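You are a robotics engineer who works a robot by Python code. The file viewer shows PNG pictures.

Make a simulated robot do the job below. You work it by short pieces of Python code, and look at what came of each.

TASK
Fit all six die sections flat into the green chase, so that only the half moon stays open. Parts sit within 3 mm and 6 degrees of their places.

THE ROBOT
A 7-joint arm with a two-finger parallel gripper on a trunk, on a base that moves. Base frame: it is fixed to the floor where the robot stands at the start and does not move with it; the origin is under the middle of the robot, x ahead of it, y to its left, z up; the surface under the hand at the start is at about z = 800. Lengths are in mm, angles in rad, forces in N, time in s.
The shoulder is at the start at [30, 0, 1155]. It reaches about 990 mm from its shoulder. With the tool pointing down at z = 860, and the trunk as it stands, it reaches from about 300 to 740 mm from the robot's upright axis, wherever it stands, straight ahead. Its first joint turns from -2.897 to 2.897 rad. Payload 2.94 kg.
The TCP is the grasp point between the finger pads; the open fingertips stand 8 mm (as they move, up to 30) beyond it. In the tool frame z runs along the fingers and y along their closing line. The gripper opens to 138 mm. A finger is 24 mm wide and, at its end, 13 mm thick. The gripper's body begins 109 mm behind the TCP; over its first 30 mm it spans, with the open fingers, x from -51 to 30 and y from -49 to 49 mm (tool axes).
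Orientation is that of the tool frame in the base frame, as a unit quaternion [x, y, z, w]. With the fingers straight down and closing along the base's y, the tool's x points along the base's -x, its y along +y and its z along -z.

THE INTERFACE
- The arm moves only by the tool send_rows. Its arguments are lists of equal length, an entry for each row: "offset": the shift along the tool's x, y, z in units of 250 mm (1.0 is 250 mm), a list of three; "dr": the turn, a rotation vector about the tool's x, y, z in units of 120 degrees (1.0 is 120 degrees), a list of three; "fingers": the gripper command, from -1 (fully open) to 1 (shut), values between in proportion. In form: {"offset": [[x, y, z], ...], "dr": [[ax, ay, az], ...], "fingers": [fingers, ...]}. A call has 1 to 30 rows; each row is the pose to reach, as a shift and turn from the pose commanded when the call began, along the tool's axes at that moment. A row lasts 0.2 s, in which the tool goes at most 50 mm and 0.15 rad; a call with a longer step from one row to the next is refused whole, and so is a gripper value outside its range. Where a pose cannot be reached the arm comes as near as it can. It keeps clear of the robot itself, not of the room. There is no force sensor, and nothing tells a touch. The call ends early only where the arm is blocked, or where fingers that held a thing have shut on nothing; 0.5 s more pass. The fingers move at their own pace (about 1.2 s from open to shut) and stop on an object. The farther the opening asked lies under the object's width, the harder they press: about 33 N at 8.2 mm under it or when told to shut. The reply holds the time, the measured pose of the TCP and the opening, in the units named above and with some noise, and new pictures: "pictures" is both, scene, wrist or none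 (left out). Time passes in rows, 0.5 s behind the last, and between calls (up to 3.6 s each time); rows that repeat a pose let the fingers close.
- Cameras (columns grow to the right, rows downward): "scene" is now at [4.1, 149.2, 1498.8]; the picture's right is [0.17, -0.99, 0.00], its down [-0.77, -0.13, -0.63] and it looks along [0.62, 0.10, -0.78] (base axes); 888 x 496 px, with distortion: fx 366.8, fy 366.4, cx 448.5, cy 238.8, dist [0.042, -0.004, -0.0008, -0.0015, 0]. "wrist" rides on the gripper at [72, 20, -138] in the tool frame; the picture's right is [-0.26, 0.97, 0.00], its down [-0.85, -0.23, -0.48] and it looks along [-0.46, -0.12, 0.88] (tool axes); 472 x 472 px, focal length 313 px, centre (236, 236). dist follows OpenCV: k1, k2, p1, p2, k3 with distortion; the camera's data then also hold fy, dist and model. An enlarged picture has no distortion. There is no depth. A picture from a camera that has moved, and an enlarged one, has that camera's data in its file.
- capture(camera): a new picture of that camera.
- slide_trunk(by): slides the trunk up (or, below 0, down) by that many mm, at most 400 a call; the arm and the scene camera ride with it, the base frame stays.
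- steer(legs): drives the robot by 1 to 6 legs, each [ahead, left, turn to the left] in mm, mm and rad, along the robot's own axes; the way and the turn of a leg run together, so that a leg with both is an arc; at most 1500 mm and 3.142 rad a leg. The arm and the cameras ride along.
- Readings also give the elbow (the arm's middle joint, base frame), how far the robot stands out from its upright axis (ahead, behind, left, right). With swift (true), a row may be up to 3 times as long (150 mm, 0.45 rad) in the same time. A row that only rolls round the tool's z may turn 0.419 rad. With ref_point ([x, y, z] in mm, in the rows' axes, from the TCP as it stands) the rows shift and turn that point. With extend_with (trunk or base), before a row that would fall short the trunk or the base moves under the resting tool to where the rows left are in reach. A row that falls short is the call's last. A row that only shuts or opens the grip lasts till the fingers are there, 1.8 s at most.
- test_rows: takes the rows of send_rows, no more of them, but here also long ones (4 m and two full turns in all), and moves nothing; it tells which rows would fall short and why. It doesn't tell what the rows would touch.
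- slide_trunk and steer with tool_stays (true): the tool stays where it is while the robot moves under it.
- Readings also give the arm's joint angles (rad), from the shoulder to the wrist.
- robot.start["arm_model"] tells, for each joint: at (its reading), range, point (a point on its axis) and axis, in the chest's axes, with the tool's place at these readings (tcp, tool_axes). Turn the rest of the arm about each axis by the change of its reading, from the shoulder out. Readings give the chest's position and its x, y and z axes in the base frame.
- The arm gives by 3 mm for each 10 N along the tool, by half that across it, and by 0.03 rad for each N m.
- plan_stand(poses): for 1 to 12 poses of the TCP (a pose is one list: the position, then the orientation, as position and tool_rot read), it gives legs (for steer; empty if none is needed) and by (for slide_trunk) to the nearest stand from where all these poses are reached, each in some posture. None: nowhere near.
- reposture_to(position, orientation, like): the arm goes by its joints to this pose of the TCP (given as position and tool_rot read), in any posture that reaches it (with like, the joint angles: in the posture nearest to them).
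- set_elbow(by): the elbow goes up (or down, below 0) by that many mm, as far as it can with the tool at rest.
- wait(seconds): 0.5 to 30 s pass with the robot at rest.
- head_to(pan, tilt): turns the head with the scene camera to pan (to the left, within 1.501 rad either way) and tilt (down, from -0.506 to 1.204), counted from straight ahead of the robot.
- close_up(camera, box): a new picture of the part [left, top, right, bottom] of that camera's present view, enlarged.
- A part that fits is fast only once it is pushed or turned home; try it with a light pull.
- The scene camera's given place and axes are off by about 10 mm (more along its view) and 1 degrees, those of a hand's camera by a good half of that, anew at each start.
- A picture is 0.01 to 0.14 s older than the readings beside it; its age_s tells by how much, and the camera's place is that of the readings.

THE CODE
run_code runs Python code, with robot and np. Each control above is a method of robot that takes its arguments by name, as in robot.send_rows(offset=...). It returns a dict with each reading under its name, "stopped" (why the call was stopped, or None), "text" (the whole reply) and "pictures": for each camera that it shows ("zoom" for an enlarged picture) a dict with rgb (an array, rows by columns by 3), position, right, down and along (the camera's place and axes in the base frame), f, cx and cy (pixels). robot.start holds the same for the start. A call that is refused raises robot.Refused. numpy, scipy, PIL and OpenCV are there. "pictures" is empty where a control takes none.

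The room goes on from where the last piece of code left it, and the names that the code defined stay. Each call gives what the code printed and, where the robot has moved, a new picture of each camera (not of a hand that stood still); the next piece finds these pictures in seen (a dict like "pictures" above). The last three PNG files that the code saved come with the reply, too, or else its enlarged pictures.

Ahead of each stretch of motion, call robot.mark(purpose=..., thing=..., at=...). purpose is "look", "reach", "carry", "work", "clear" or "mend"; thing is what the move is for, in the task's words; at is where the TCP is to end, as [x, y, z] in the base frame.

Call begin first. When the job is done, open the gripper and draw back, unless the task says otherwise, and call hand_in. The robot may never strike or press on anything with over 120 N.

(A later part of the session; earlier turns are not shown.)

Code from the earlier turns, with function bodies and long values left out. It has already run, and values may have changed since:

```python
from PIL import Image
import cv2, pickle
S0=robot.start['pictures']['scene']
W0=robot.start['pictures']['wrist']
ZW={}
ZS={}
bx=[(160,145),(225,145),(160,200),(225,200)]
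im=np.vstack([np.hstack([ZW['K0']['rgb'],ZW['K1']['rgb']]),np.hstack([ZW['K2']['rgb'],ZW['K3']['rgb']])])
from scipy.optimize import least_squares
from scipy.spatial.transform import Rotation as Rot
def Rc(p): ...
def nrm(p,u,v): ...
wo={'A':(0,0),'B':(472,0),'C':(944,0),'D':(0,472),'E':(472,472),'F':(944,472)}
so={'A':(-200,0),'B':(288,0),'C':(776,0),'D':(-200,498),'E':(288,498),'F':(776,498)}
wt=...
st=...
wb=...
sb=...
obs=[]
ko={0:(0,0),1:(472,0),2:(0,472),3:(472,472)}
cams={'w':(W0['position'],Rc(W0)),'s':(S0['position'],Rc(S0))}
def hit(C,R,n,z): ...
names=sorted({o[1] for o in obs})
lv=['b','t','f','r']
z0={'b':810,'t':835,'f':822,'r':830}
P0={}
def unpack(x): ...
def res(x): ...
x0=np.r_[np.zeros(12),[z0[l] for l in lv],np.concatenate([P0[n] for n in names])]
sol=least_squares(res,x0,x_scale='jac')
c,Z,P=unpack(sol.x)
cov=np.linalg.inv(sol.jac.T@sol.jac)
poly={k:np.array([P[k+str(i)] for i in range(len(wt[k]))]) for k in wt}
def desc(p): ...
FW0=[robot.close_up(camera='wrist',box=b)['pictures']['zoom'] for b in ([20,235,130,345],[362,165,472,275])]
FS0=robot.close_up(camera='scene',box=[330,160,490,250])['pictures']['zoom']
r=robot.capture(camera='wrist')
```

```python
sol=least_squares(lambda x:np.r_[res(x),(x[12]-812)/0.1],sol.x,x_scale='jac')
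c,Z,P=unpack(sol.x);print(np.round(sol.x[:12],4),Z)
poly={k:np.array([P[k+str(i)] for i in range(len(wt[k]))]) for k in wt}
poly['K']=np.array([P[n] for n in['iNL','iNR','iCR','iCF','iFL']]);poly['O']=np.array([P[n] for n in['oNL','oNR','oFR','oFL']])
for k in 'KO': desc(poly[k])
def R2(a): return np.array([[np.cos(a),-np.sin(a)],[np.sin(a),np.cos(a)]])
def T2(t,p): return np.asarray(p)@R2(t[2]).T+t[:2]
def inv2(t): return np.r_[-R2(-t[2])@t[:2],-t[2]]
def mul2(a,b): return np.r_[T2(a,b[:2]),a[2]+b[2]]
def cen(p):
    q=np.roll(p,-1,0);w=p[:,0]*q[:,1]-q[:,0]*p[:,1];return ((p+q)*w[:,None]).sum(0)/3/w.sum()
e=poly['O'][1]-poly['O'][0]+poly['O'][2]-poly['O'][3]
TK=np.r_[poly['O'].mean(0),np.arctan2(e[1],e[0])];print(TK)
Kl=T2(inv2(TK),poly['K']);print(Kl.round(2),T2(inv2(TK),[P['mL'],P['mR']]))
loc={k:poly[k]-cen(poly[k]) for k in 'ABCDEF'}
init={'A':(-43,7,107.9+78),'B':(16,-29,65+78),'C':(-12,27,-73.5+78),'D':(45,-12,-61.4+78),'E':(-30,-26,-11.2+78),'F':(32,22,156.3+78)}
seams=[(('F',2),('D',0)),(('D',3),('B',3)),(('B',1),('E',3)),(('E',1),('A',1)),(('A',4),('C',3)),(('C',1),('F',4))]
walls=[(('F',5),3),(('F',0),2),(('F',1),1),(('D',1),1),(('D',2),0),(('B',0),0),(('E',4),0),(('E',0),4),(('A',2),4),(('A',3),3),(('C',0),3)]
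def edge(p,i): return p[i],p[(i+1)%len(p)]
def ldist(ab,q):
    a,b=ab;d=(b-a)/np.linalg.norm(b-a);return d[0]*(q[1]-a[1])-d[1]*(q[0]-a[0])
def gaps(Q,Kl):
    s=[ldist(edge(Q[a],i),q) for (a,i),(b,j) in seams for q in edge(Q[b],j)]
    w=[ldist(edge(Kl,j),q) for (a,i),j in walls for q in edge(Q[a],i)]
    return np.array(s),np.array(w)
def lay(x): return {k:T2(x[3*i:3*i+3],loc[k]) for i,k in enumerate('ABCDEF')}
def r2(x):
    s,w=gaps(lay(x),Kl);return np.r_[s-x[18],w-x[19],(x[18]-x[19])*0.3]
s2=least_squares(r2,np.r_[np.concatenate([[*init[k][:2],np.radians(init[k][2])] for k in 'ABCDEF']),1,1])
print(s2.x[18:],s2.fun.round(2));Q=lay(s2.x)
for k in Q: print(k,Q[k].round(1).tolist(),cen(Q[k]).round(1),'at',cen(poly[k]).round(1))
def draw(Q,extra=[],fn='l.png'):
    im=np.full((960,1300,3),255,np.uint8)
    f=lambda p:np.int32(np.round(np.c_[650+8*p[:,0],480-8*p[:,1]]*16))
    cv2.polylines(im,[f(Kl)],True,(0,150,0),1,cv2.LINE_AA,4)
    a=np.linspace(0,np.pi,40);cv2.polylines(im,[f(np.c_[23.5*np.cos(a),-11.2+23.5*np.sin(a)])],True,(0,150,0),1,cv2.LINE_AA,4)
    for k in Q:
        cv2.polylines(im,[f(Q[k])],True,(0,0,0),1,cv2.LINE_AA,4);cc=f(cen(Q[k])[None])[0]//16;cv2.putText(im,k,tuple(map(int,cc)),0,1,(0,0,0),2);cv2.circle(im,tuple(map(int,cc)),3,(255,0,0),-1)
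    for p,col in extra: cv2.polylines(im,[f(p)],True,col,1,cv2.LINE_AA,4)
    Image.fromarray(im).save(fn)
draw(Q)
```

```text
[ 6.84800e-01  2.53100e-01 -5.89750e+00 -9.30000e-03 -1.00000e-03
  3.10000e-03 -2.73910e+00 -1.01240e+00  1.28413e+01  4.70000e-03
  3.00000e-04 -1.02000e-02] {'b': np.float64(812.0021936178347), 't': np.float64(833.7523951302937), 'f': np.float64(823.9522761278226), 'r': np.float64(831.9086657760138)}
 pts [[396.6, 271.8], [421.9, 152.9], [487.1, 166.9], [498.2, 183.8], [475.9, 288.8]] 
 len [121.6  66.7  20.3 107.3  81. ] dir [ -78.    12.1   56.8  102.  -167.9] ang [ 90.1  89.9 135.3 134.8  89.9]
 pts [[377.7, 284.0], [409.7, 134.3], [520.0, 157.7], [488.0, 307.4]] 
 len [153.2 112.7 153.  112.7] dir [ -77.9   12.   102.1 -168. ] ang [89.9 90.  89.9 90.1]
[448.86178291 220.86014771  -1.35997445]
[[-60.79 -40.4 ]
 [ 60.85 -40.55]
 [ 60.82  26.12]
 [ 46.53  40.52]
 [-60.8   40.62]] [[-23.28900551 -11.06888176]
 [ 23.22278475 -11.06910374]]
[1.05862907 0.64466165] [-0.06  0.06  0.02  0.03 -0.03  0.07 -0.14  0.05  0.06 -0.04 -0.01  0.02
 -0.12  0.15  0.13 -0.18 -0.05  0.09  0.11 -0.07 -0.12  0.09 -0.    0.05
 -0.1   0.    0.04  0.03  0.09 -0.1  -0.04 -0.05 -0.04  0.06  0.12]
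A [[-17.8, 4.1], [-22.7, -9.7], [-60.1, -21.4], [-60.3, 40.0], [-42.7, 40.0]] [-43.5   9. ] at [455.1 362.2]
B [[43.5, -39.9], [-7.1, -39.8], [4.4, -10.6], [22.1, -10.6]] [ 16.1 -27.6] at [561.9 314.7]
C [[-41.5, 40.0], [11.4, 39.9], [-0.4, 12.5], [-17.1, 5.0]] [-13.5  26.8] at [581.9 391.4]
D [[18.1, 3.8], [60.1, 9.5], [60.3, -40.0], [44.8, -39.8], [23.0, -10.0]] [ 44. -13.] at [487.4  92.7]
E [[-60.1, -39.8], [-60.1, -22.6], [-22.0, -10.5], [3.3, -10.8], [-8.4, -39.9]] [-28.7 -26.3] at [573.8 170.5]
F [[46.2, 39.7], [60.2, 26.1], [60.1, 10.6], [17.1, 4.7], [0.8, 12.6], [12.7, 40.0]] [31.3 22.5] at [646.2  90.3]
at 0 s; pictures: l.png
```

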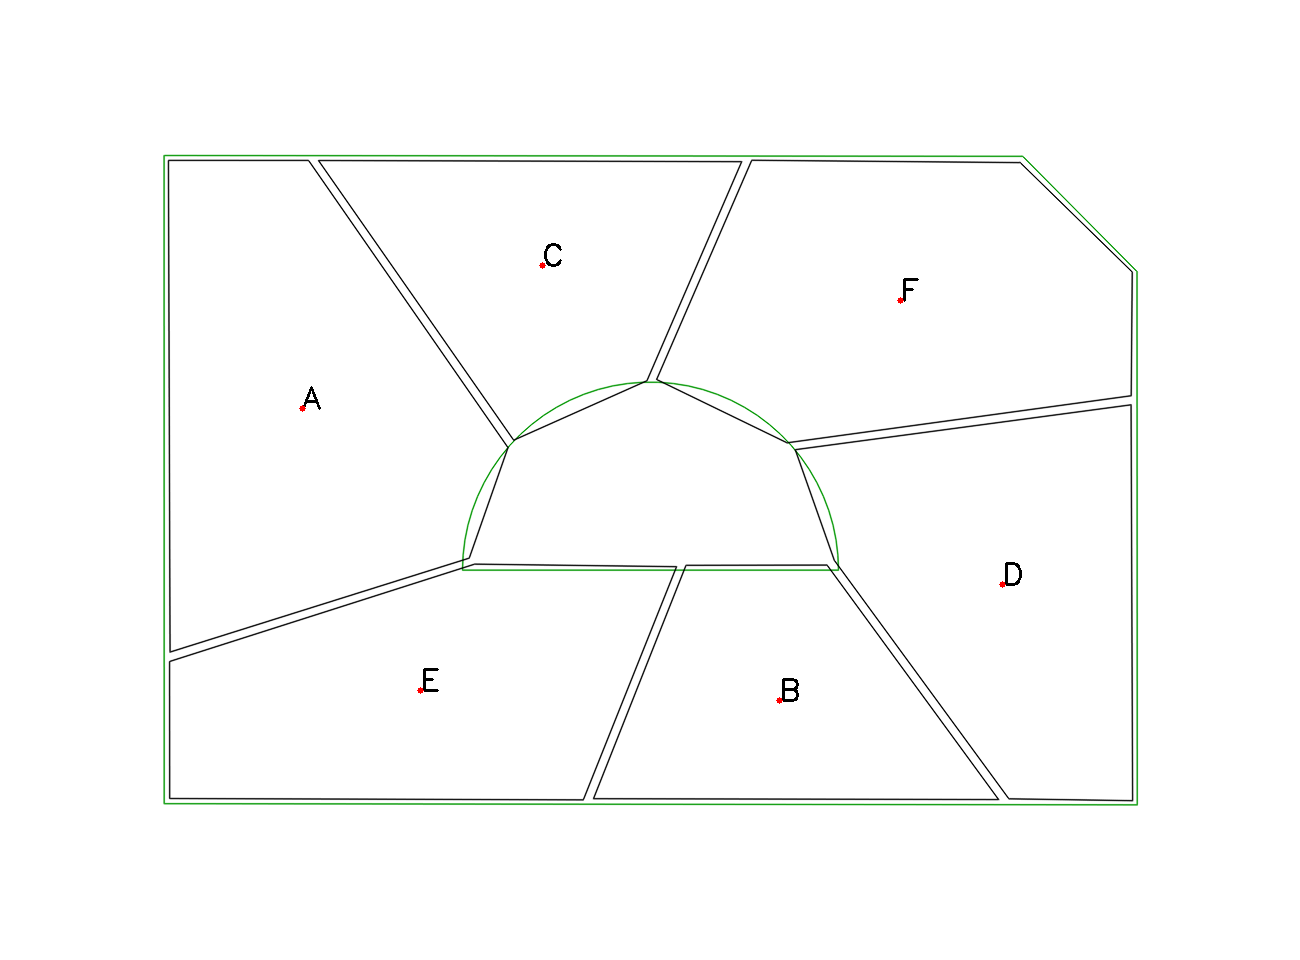

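```python
from scipy.interpolate import BSpline
R0=np.diag([-1.,1,-1])
def Rz(a): return Rot.from_rotvec([0,0,a]).as_matrix()
def Rt(psi): return Rz(psi)@R0
cmd={'p':np.array([344.5,262.2,1098.3]),'R':R0.copy(),'f':-1.0}
HE_R=R0.T@Rc(W0);HE_p=R0.T@(W0['position']-cmd['p'])
def g2f(g): return float(np.clip(1-g/69,-1,1))
def toolpose(pic):
    R=Rc(pic)@HE_R.T;return pic['position']-R@HE_p,R
LOG=[]
def rows(ps,Rs,fs):
    return dict(offset=[(cmd['R'].T@(p-cmd['p'])/250).tolist() for p in ps],dr=[(Rot.from_matrix(cmd['R'].T@R).as_rotvec()/np.radians(120)).tolist() for R in Rs],fingers=[float(f) for f in fs])
def send(ps,Rs,fs):
    global last
    r=robot.send_rows(**rows(ps,Rs,fs),pictures='both');last=r
    cmd.update(p=np.array(ps[-1],float),R=Rs[-1],f=fs[-1])
    p,R=toolpose(r['pictures']['wrist'])
    LOG.append((dict(cmd),p,R,{k:v for k,v in r.items() if k!='pictures'}))
    print('n',len(ps),'stopped',r['stopped'],'cmd',cmd['p'].round(2),'read-cmd',(np.array(r['position'])-cmd['p']).round(1),'cam-cmd',(p-cmd['p']).round(2),'rot err',Rot.from_matrix(R@cmd['R'].T).as_rotvec().round(4),'gap',r['finger_gap'],'q',r['joint angles'],'chest',r['chest position'])
    if r['stopped']: print(r['text']);raise RuntimeError('stopped')
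    return r
def path(ctrl,R1,f1=None,vmax=42,wmax=0.14,rspan=(0,1),fspan=(0,1),ramp=3,nmin=2):
    """smooth B-spline from the commanded pose through control points; turn within rspan of the way"""
    C=np.array([cmd['p']]+[np.array(c,float) for c in ctrl]);k=min(2,len(C)-1)
    t=np.r_[np.zeros(k),np.linspace(0,1,len(C)-k+1),np.ones(k)]
    s=np.linspace(0,1,1001);X=BSpline(t,C,k)(s)
    rv=Rot.from_matrix(R1@cmd['R'].T).as_rotvec();a=np.clip((s-rspan[0])/(rspan[1]-rspan[0]),0,1)
    cost=np.r_[0,np.cumsum(np.maximum(np.linalg.norm(np.diff(X,axis=0),axis=1)/vmax,np.diff(a)*np.linalg.norm(rv)/wmax)+1e-9)]
    n=nmin
    while True:
        i=np.arange(n);w=np.minimum(1,np.minimum(i+1,n-i-0.3)/ramp)
        if w.sum()>=cost[-1]: break
        n+=1
    ss=np.interp(np.cumsum(w)/w.sum()*cost[-1],cost,s);ss[-1]=1
    f1=cmd['f'] if f1 is None else f1
    return list(BSpline(t,C,k)(ss)),[Rot.from_rotvec(rv*np.interp(q,s,a)).as_matrix()@cmd['R'] for q in ss],[cmd['f']+(f1-cmd['f'])*np.clip((q-fspan[0])/(fspan[1]-fspan[0]),0,1) for q in ss]
def fit2(a,b):
    ca,cb=a.mean(0),b.mean(0);A=a-ca;B=b-cb;th=np.arctan2((A[:,0]*B[:,1]-A[:,1]*B[:,0]).sum(),(A*B).sum());return np.r_[cb-R2(th)@ca,th]
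TP={k:fit2(Q[k],poly[k]) for k in Q}   # layout frame -> world for each section
# grips in layout frame: (u,v,psi relative to chase)
G={'F':np.array([22,22.35,np.pi])}
g=mul2(TP['F'],G['F']);print(g[:2],np.degrees(g[2]))
tr=path([[g[0],g[1],1000],[g[0],g[1],905]],Rt(g[2]),g2f(58),rspan=(0,.8),fspan=(0,.7))
print(robot.test_rows(**rows(*tr))['text'])
robot.mark(purpose='reach',thing='die section with the chamfered corner',at=[g[0],g[1],851])
r=send(*tr);print(r['text'])
```

```text
[651.82095473  82.90510427] 306.1656346790605
every row is in reach
n 13 stopped None cmd [651.82  82.91 905.  ] read-cmd [-0.1 -0.8 -1.5] cam-cmd [ 0.44 -0.5  -1.55] rot err [0.0047 0.001  0.0037] gap 58.3 q [-0.342, 0.988, -0.393, 1.185, 0.384, 1.038, 0.853] chest [1.2, -0.2, 1155.7]
clock: 3.1
position: [651.7, 82.1, 903.5]
tool_rot: [0.452, 0.892, 0.001, -0.002]
finger_gap: 58.3
joint angles: [-0.342, 0.988, -0.393, 1.185, 0.384, 1.038, 0.853]
elbow: [333.3, 94.0, 1328.6]
joints allow a turn about the tool's z of: [2.443, -4.538]
trunk travel left (down, up): [-375.0, 78.0]
robot x, y, heading: [-2.3, -2.1, -0.001]
stands out: [708.0, 283.0, 283.0, 283.0]
chest position: [1.2, -0.2, 1155.7]
chest axes: [[1.0, 0.0, 0.0001], [0.0, 1.0, 0.0], [-0.0001, 0.0, 1.0]]
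head pan, tilt: [0.168, 0.894]
at 3 s; pictures: scene, wrist
```

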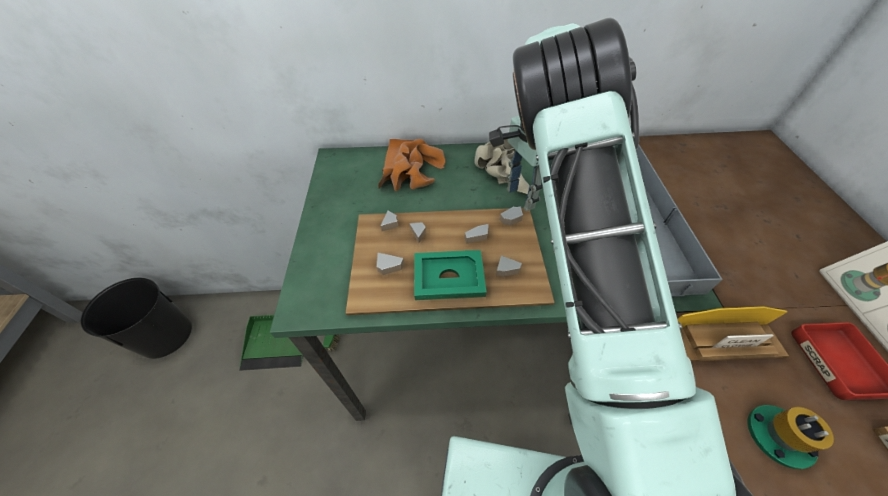

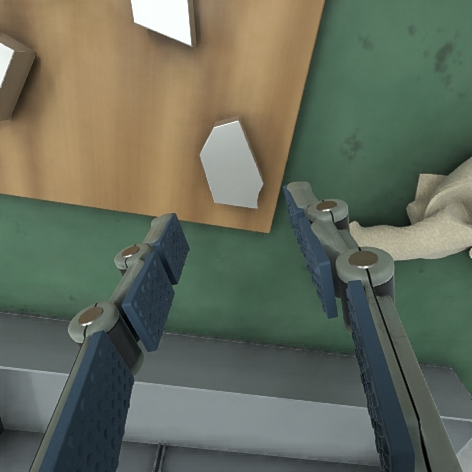

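```python
import time; t0=time.time()
def mosaic(n=4):
    s=472//n;T=[[robot.close_up(camera='wrist',box=[i*s,j*s,(i+1)*s,(j+1)*s])['pictures']['zoom'] for i in range(n)] for j in range(n)]
    m=dict(T[0][0]);m['rgb']=np.vstack([np.hstack([t['rgb'] for t in row]) for row in T]);return m
M1=mosaic();print(time.time()-t0,{a:b for a,b in M1.items() if a!='rgb'})
print({a:b for a,b in last['pictures']['wrist'].items() if a!='rgb'})
Image.fromarray(M1['rgb'][:1300,:1500]).save('w.png')
FS1=robot.close_up(camera='scene',box=[455,160,579,230])['pictures']['zoom']
print({a:b for a,b in FS1.items() if a!='rgb'})
Image.fromarray(FS1['rgb']).resize((1776,996),Image.BICUBIC).save('s.png')
```

```text
7.069643497467041 {'position': array([ 625. ,  151.5, 1041.5]), 'right': array([9.328e-01, 3.603e-01, 7.000e-04]), 'down': array([ 0.3175, -0.8227,  0.4716]), 'along': array([ 0.1705, -0.4396, -0.8818]), 'f': 1250.8, 'cx': 944.0, 'cy': 944.0, 'age_s': 0.13}
{'position': array([ 625. ,  151.5, 1041.5]), 'right': array([9.328e-01, 3.603e-01, 7.000e-04]), 'down': array([ 0.3175, -0.8227,  0.4716]), 'along': array([ 0.1705, -0.4396, -0.8818]), 'f': 312.7, 'cx': 236.0, 'cy': 236.0, 'age_s': 0.13}
{'position': array([   4. ,  149.2, 1498.8]), 'right': array([ 0.1661, -0.9861,  0.    ]), 'down': array([-0.7685, -0.1295, -0.6266]), 'along': array([ 0.6179,  0.1041, -0.7793]), 'f': 2611.4, 'cx': -42.2, 'cy': 560.3, 'age_s': 0.104}
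at 3 s; pictures: w.png, s.png
```

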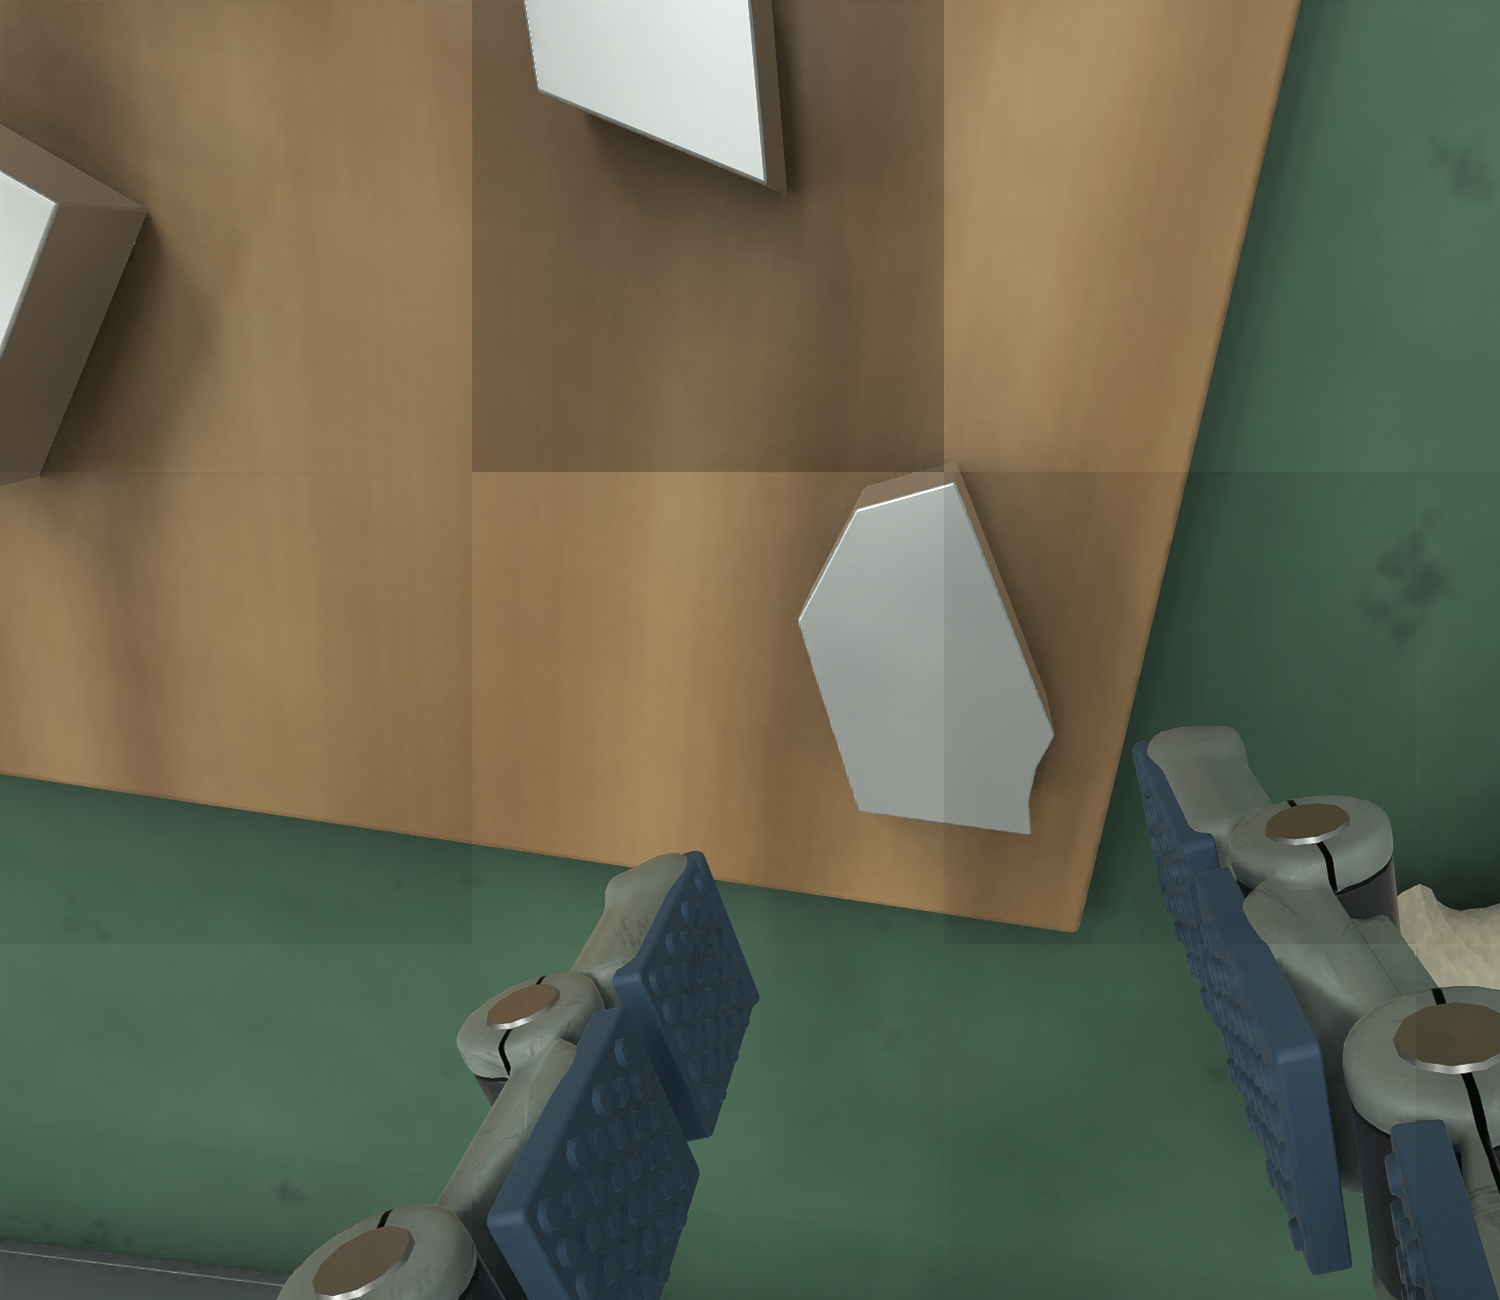

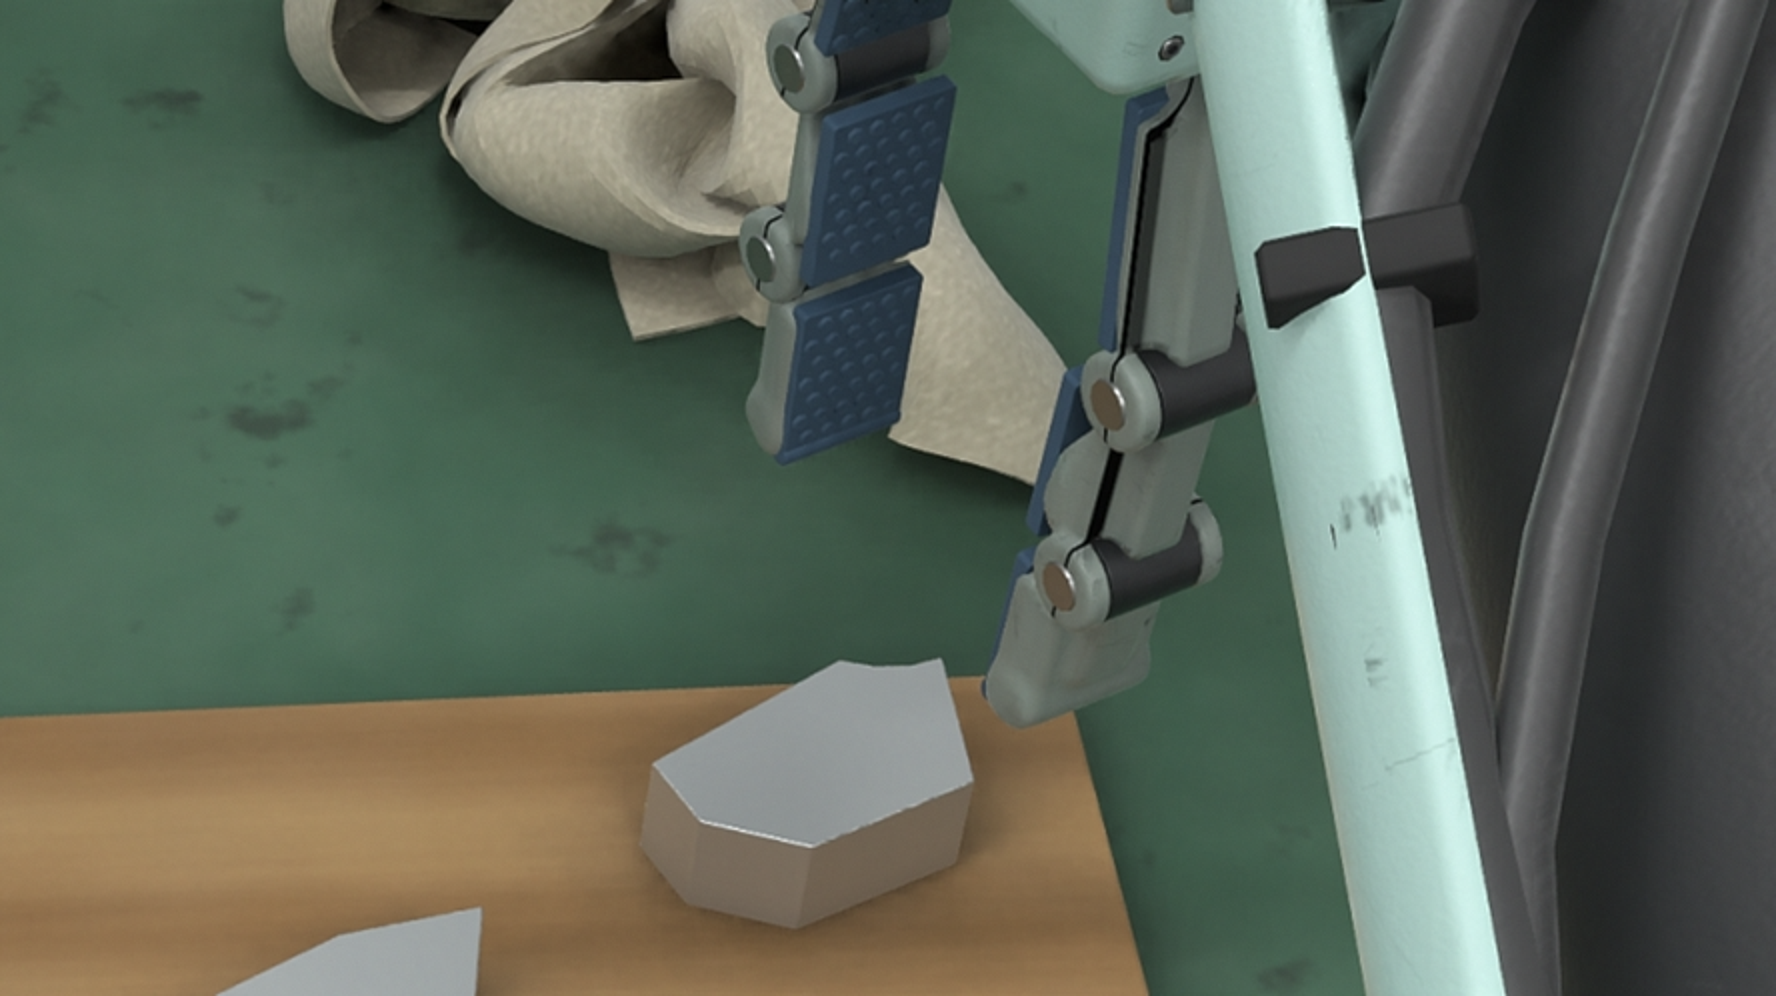

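```python
def pincen(pic,u,v,rad=90):
    x0,y0=max(0,int(u-rad)),max(0,int(v-rad));im=pic['rgb'][y0:int(v+rad),x0:int(u+rad)].astype(float)
    im=cv2.GaussianBlur(im,(0,0),1);m=((im[...,0]-im[...,1])/(im.sum(2)+1)>0.025).astype(np.uint8)
    n,l=cv2.connectedComponents(m);yy,xx=np.nonzero(l==l[int(v-y0),int(u-x0)]);return xx.mean()+x0+.5,yy.mean()+y0+.5,len(xx)
pw={('d',-1):(523,1004),('p',-1):(364,1260),('d',1):(1307,822),('p',1):(1458,1035)}
gobs=[]
for k,q in pw.items():
    u,v,n=pincen(M1,*q);print(k,u,v,n);gobs.append(('w',1,k,nrm(M1,u,v),M1['f']/1.5))
gobs.append(('w',0,('d',1),nrm(FW0[1],438,160),FW0[1]['f']/3))
for k,q in {('p',1):(131,332),('d',1):(210,564),('p',-1):(1535,491),('d',-1):(1512,721)}.items(): gobs.append(('s',0,k,nrm(FS0,q[0]/2,q[1]/2),FS0['f']/1.5))
for k,q in {('p',1):(787,68),('d',1):(760,255),('p',-1):(1106,404),('d',-1):(1057,587),('t+',1):(783,463),('t-',1):(899,422)}.items(): gobs.append(('s',1,k,nrm(FS1,q[0]/2,q[1]/2),FS1['f']/(1.5 if k[0] in 'pd' else 3)))
for k,q in {('t+',-1):(702,852),('t-',-1):(759,997),('t+',1):(1133,746)}.items(): gobs.append(('w',1,k,nrm(M1,*q),M1['f']/4))
obs2=[(o[0],0)+o[1:] for o in obs]
for n,l,q in [('F0','t',(799,621)),('F1','t',(857,510)),('F2','t',(955,483)),('F3','t',(1054,735)),('F4','t',(1031,835)),('F5','t',(859,810)),('E2','t',(538,91)),('E3','t',(767,185)),('E3','b',(787,193)),('D1','t',(57,204)),('D1','b',(148,211)),('D2','b',(41,475)),('F2','b',(957,462)),('F1','b',(867,486))]:
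    obs2.append(('w',1,n,l,nrm(M1,q[0]+.5,q[1]+.5),M1['f']/1.2))
TOOL=[toolpose(W0),toolpose(M1)];GAP=[138,58]
def unpack2(x):
    d={};d['he']=(HE_p+x[:3],Rot.from_rotvec(x[3:6]).as_matrix()@HE_R)
    d['s']=(cams['s'][0]+x[6:9],Rot.from_rotvec(x[9:12]).as_matrix()@cams['s'][1]);d['z']=dict(zip(lv,x[12:16]))
    n=16+2*len(names);d['P']=dict(zip(names,x[16:n].reshape(-1,2)));d['g']=x[n:n+13];e=x[n+13:].reshape(-1,6);d['e']=e
    d['T']=[(p+q[:3],Rot.from_rotvec(q[3:]).as_matrix()@R) for (p,R),q in zip(TOOL,e)];return d
def gpt(g,v,k):
    t,s=k;h=GAP[v]/2+(g[11] if v==0 else 0);z=g[v]
    if t=='d': return np.array([g[2],s*(h+g[3]),z])
    if t=='p': return np.array([g[4],s*(h+g[5]),z-g[6]])
    return np.array([g[7]*(1 if t=='t+' else -1),s*(h+g[8]),z+g[9]])
def camof(d,cam,v):
    if cam=='s': return d['s']
    p,R=d['T'][v];return p+R@d['he'][0],R@d['he'][1]
def res2(x):
    d=unpack2(x);r=[]
    for cam,v,n,l,q,f in obs2:
        C,R=camof(d,cam,v);w=R.T@(np.r_[d['P'][n],d['z'][l]]-C);r+=list((w[:2]/w[2]-q)*f/0.7)
    for cam,v,k,q,f in gobs:
        C,R=camof(d,cam,v);p,Rr=d['T'][v];w=R.T@(p+Rr@gpt(d['g'],v,k)-C);r+=list((w[:2]/w[2]-q)*f/0.7)
    g=d['g']
    return np.r_[r,x[0:3]/3.5,x[3:6]/0.007,x[6:9]/7,x[9:12]/0.011,(d['e']/[.4,.4,.4,.0015,.0015,.0015]).ravel(),g[10],g[12],g[11]/0.5,(g[7]-12)/1,g[8]/1]
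x0=np.r_[np.zeros(6),sol.x[6:],[-22,-2,14,12,14,12,33,12,0,30,0,0,0],np.zeros(12)]
sol2=least_squares(res2,x0,x_scale='jac');d=unpack2(sol2.x)
sd=np.sqrt(np.diag(np.linalg.inv(sol2.jac.T@sol2.jac)))
np.set_printoptions(suppress=True,linewidth=150)
print(sol2.x[:16].round(4),'\n',sd[:16].round(4),'\n',d['g'].round(2),'\n',d['e'].round(4))
n=2*len(obs);print(np.sqrt(np.mean(sol2.fun[:n]**2)),sol2.fun[n:].round(1))
```

```text
('d', -1) 522.0821078431372 1003.8100490196078 1632
('p', -1) 361.1502436383324 1260.935571196535 3694
('d', 1) 1305.1603869653768 821.7510183299389 1964
('p', 1) 1473.8260115606936 1040.2809248554913 1730
[  2.53     6.3067   0.3018   0.0325  -0.0168   0.0079  -7.3708   3.5642   9.1548  -0.0057  -0.0136  -0.003  825.4702 847.199  835.8524 843.5787] 
 [0.5086 0.1993 3.1272 0.0012 0.0013 0.0011 0.9553 0.83   3.1863 0.0009 0.0008 0.0013 3.1886 3.1809 3.1904 3.1858] 
 [-41.45 -18.32  14.74  15.56  12.93  18.5   38.64  12.17   1.49  37.33   0.    -1.8    0.  ] 
 [[-2.4617  0.4426 -4.5882  0.0065  0.0005  0.0173]
 [ 2.4858 -0.4542  4.5583 -0.014   0.0131 -0.0215]]
8.973507072094543 [ -7.7   5.4  -9.3   4.7  -9.1   4.2  -4.9   1.8  -2.6  -0.   -2.6   2.4  77.7 -63.5 -14.3   7.9  -8.4   1.7  -9.5  18.1  -8.    9.8   3.4  17.9
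  -5.2   0.5  -4.5   2.    1.2   0.2   1.4   2.4   5.4  -3.5  -5.9  -2.9  -6.2   7.   -1.5  -2.2  -0.    1.1  11.6   0.4   1.2   0.7  -4.7  -9.3
  -5.7  -4.1   1.2  -0.9  -5.5  -4.2  -1.3  -1.1  -0.4  -1.1   2.4   0.3   3.1  -0.3   2.8  -0.5   0.7   1.8   0.1   4.6  -2.4   1.1  -1.1   0.5
   1.3  -0.5  -1.2  -0.3  -6.2   1.1 -11.5   4.4   0.4  11.5   6.2  -1.1  11.4  -9.3   8.7 -14.3   0.    0.   -3.6   0.2   1.5]
at 3 s; pictures: none, as the robot has not moved
```

```python
obs2=[(o[0],o[1],'E4')+o[3:] if (o[1]==1 and o[2]=='E2') else o for o in obs2]
gobs[3]=('w',1,('p',1),nrm(M1,1457,1037),M1['f']/4)
sol2=least_squares(res2,x0,x_scale='jac');d=unpack2(sol2.x)
sd=np.sqrt(np.diag(np.linalg.inv(sol2.jac.T@sol2.jac)))
print(sol2.x[:16].round(4),'\n',sd[:16].round(4),'\n',d['g'].round(2),'\n',d['e'].round(4))
n=2*len(obs);print(np.sqrt(np.mean(sol2.fun[:n]**2)),sol2.fun[n:n+28].round(1))
for o,r in zip(gobs,sol2.fun[n+28:n+28+2*len(gobs)].reshape(-1,2)): print(o[:3],r.round(1))
```

```text
[ -2.0287   2.4425   3.3582   0.0127  -0.0013  -0.0064   1.3897   0.9658  13.5218   0.0031   0.0006  -0.0059 817.8472 839.5079 829.6538 837.5508] 
 [0.5141 0.2062 3.133  0.0012 0.0013 0.0012 0.9538 0.8362 3.1975 0.0009 0.0008 0.0013 3.1991 3.1916 3.2009 3.1962] 
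 [-38.17 -17.36  13.31  13.89  13.09  15.08  39.8   11.78   0.35  36.12  -0.    -0.07  -0.  ] 
 [[-0.0627  0.0675 -0.2474  0.001   0.0003  0.0008]
 [ 0.0582 -0.0706  0.2032 -0.0014  0.0014 -0.0005]]
0.6885425021489917 [ 0.7 -0.6  0.  -1.1  0.3 -0.5 -0.1  0.6 -0.5 -0.4  0.2 -0.2  1.1  0.3  0.1 -0.3 -0.4 -0.1  0.9 -0.1 -0.4 -1.1 -0.7  1.5 -1.4  0.8 -0.5  1.2]
('w', 1, ('d', -1)) [ 0.1 -0.1]
('w', 1, ('p', -1)) [-0.2  0.4]
('w', 1, ('d', 1)) [0.8 0.3]
('w', 1, ('p', 1)) [-0.7 -0.3]
('w', 0, ('d', 1)) [ 0.3 -0.2]
('s', 0, ('p', 1)) [-0.  -0.1]
('s', 0, ('d', 1)) [ 0.6 -0. ]
('s', 0, ('p', -1)) [0.  0.6]
('s', 0, ('d', -1)) [-0.1 -0.4]
('s', 1, ('p', 1)) [0.3 0.2]
('s', 1, ('d', 1)) [-0.2  2.2]
('s', 1, ('p', -1)) [0.  0.3]
('s', 1, ('d', -1)) [-0.6 -0.8]
('s', 1, ('t+', 1)) [0.1 0.2]
('s', 1, ('t-', 1)) [-0.1 -0.4]
('w', 1, ('t+', -1)) [ 0.1 -0.2]
('w', 1, ('t-', -1)) [ 0.1 -0. ]
('w', 1, ('t+', 1)) [0.1 0.1]
at 3 s; pictures: none, as the robot has not moved
```

```python
ZB=809.
sol2=least_squares(lambda x:np.r_[res2(x),(x[12]-ZB)/0.01],sol2.x,x_scale='jac');d=unpack2(sol2.x)
print(sol2.x[:16].round(4),d['g'].round(2))
def proj(cam,pic,X):
    w=(np.atleast_2d(X)-cam[0])@cam[1];return w[:,:2]/w[:,2:]*pic['f']+[pic['cx'],pic['cy']]
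def tipz(gap): return 30-75+np.sqrt(75**2-(gap/2-15.9)**2)
def line(im,uv,col,closed=True,s=1): cv2.polylines(im,[np.int32(np.round((uv*s-.5)*16))],closed,col,1,cv2.LINE_AA,4)
ims=[]
for pic,v in((FS0,0),(FS1,1)):
    im=cv2.resize(pic['rgb'],None,fx=2,fy=2,interpolation=cv2.INTER_CUBIC);p,R=d['T'][v];h=GAP[v]/2
    for s in(1,-1):
        X=np.array([[12,s*h,0],[-12,s*h,0],[-12,s*(h+13),0],[12,s*(h+13),0]])+[0,0,tipz(GAP[v])]
        line(im,proj(d['s'],pic,p+X@R.T),(255,0,0),s=2)
    ims.append(im)
Image.fromarray(np.hstack([ims[0][500:950,150:500],ims[0][500:950,1300:1650],ims[1][330:780,700:1250]])).resize((1875,675),Image.BICUBIC).save('s.png')
```

```text
[ -1.9858   2.4377  11.8615   0.0125  -0.0013  -0.0065   1.1143   0.8977   5.2932   0.0032   0.0008  -0.0059 809.0001 830.6853 820.8291 828.7327] [-29.59  -8.76  13.31  13.92  13.09  15.11  39.84  11.79   0.37  36.16   0.    -0.03  -0.  ]
at 3 s; pictures: s.png
```

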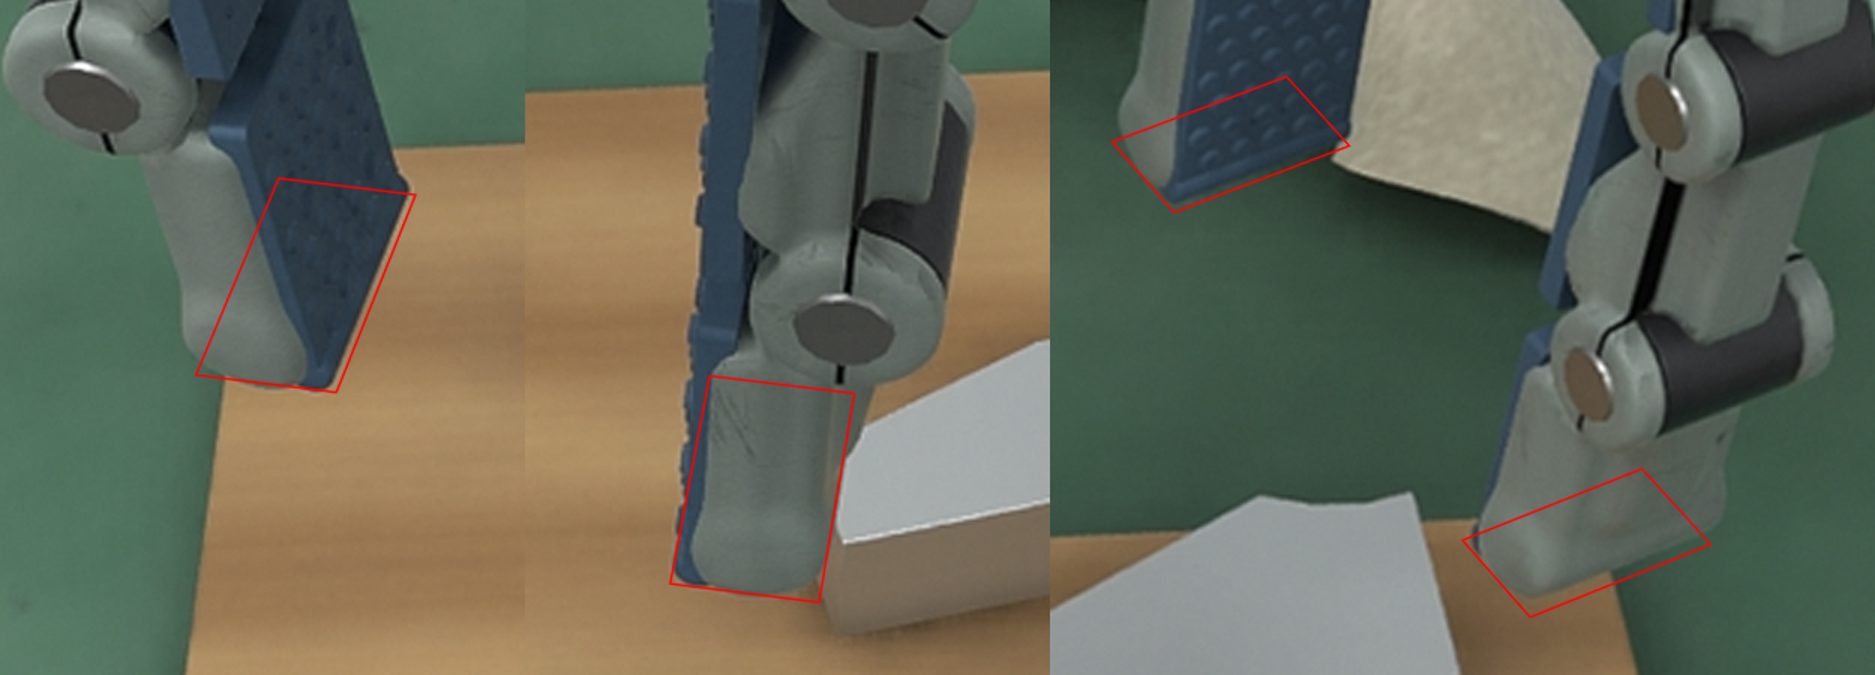

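```python
def rebuild(d):
    global poly,TK,Kl,Ol,loc,Q,TP,Z,Ml,s2
    P=d['P'];Z=d['z']
    poly={k:np.array([P[k+str(i)] for i in range(len(wt[k]))]) for k in wt}
    poly['K']=np.array([P[n] for n in['iNL','iNR','iCR','iCF','iFL']]);poly['O']=np.array([P[n] for n in['oNL','oNR','oFR','oFL']])
    e=poly['O'][1]-poly['O'][0]+poly['O'][2]-poly['O'][3]
    TK=np.r_[poly['O'].mean(0),np.arctan2(e[1],e[0])]
    Kl=T2(inv2(TK),poly['K']);Ol=T2(inv2(TK),poly['O']);Ml=T2(inv2(TK),[P['mL'],P['mR']])
    loc={k:poly[k]-cen(poly[k]) for k in 'ABCDEF'}
    s2=least_squares(r2,s2.x);Q=lay(s2.x);TP={k:fit2(Q[k],poly[k]) for k in Q}
    print(TK,Kl.round(2).tolist(),s2.x[18:],np.abs(s2.fun).max())
rebuild(d)
g=mul2(TP['F'],G['F']);print(g[:2],np.degrees(g[2]))
pt=np.array([g[0]-0.4,g[1]+0.5,ZB+40+1.2])
robot.mark(purpose='reach',thing='die section with the chamfered corner',at=pt.tolist())
ps,Rs,fs=path([pt],Rt(g[2]-0.003),vmax=25)
r=send(ps+[ps[-1]],Rs+[Rs[-1]],fs+[1.0])
M2=mosaic();Image.fromarray(M2['rgb'][300:1300,400:1600]).save('w.png')
FS2=robot.close_up(camera='scene',box=[465,180,571,239])['pictures']['zoom']
Image.fromarray(FS2['rgb']).resize((1776,996),Image.BICUBIC).save('s.png')
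```

```text
[449.01513186 223.16965394  -1.35481743] [[-60.43, -40.08], [60.39, -40.26], [60.42, 25.94], [46.23, 40.24], [-60.37, 40.32]] [1.14964946 0.57785784] 0.1717410610193384
[651.0582308   87.00134859] 306.43142395658145
n 6 stopped None cmd [650.66  87.5  850.2 ] read-cmd [0.  1.8 0.4] cam-cmd [1.19 0.8  0.79] rot err [0.0042 0.0008 0.0043] gap 35.1 q [-0.358, 1.079, -0.4, 1.183, 0.435, 0.962, 0.836] chest [1.3, -0.2, 1155.6]
at 5 s; pictures: scene, wrist, w.png, s.png
```

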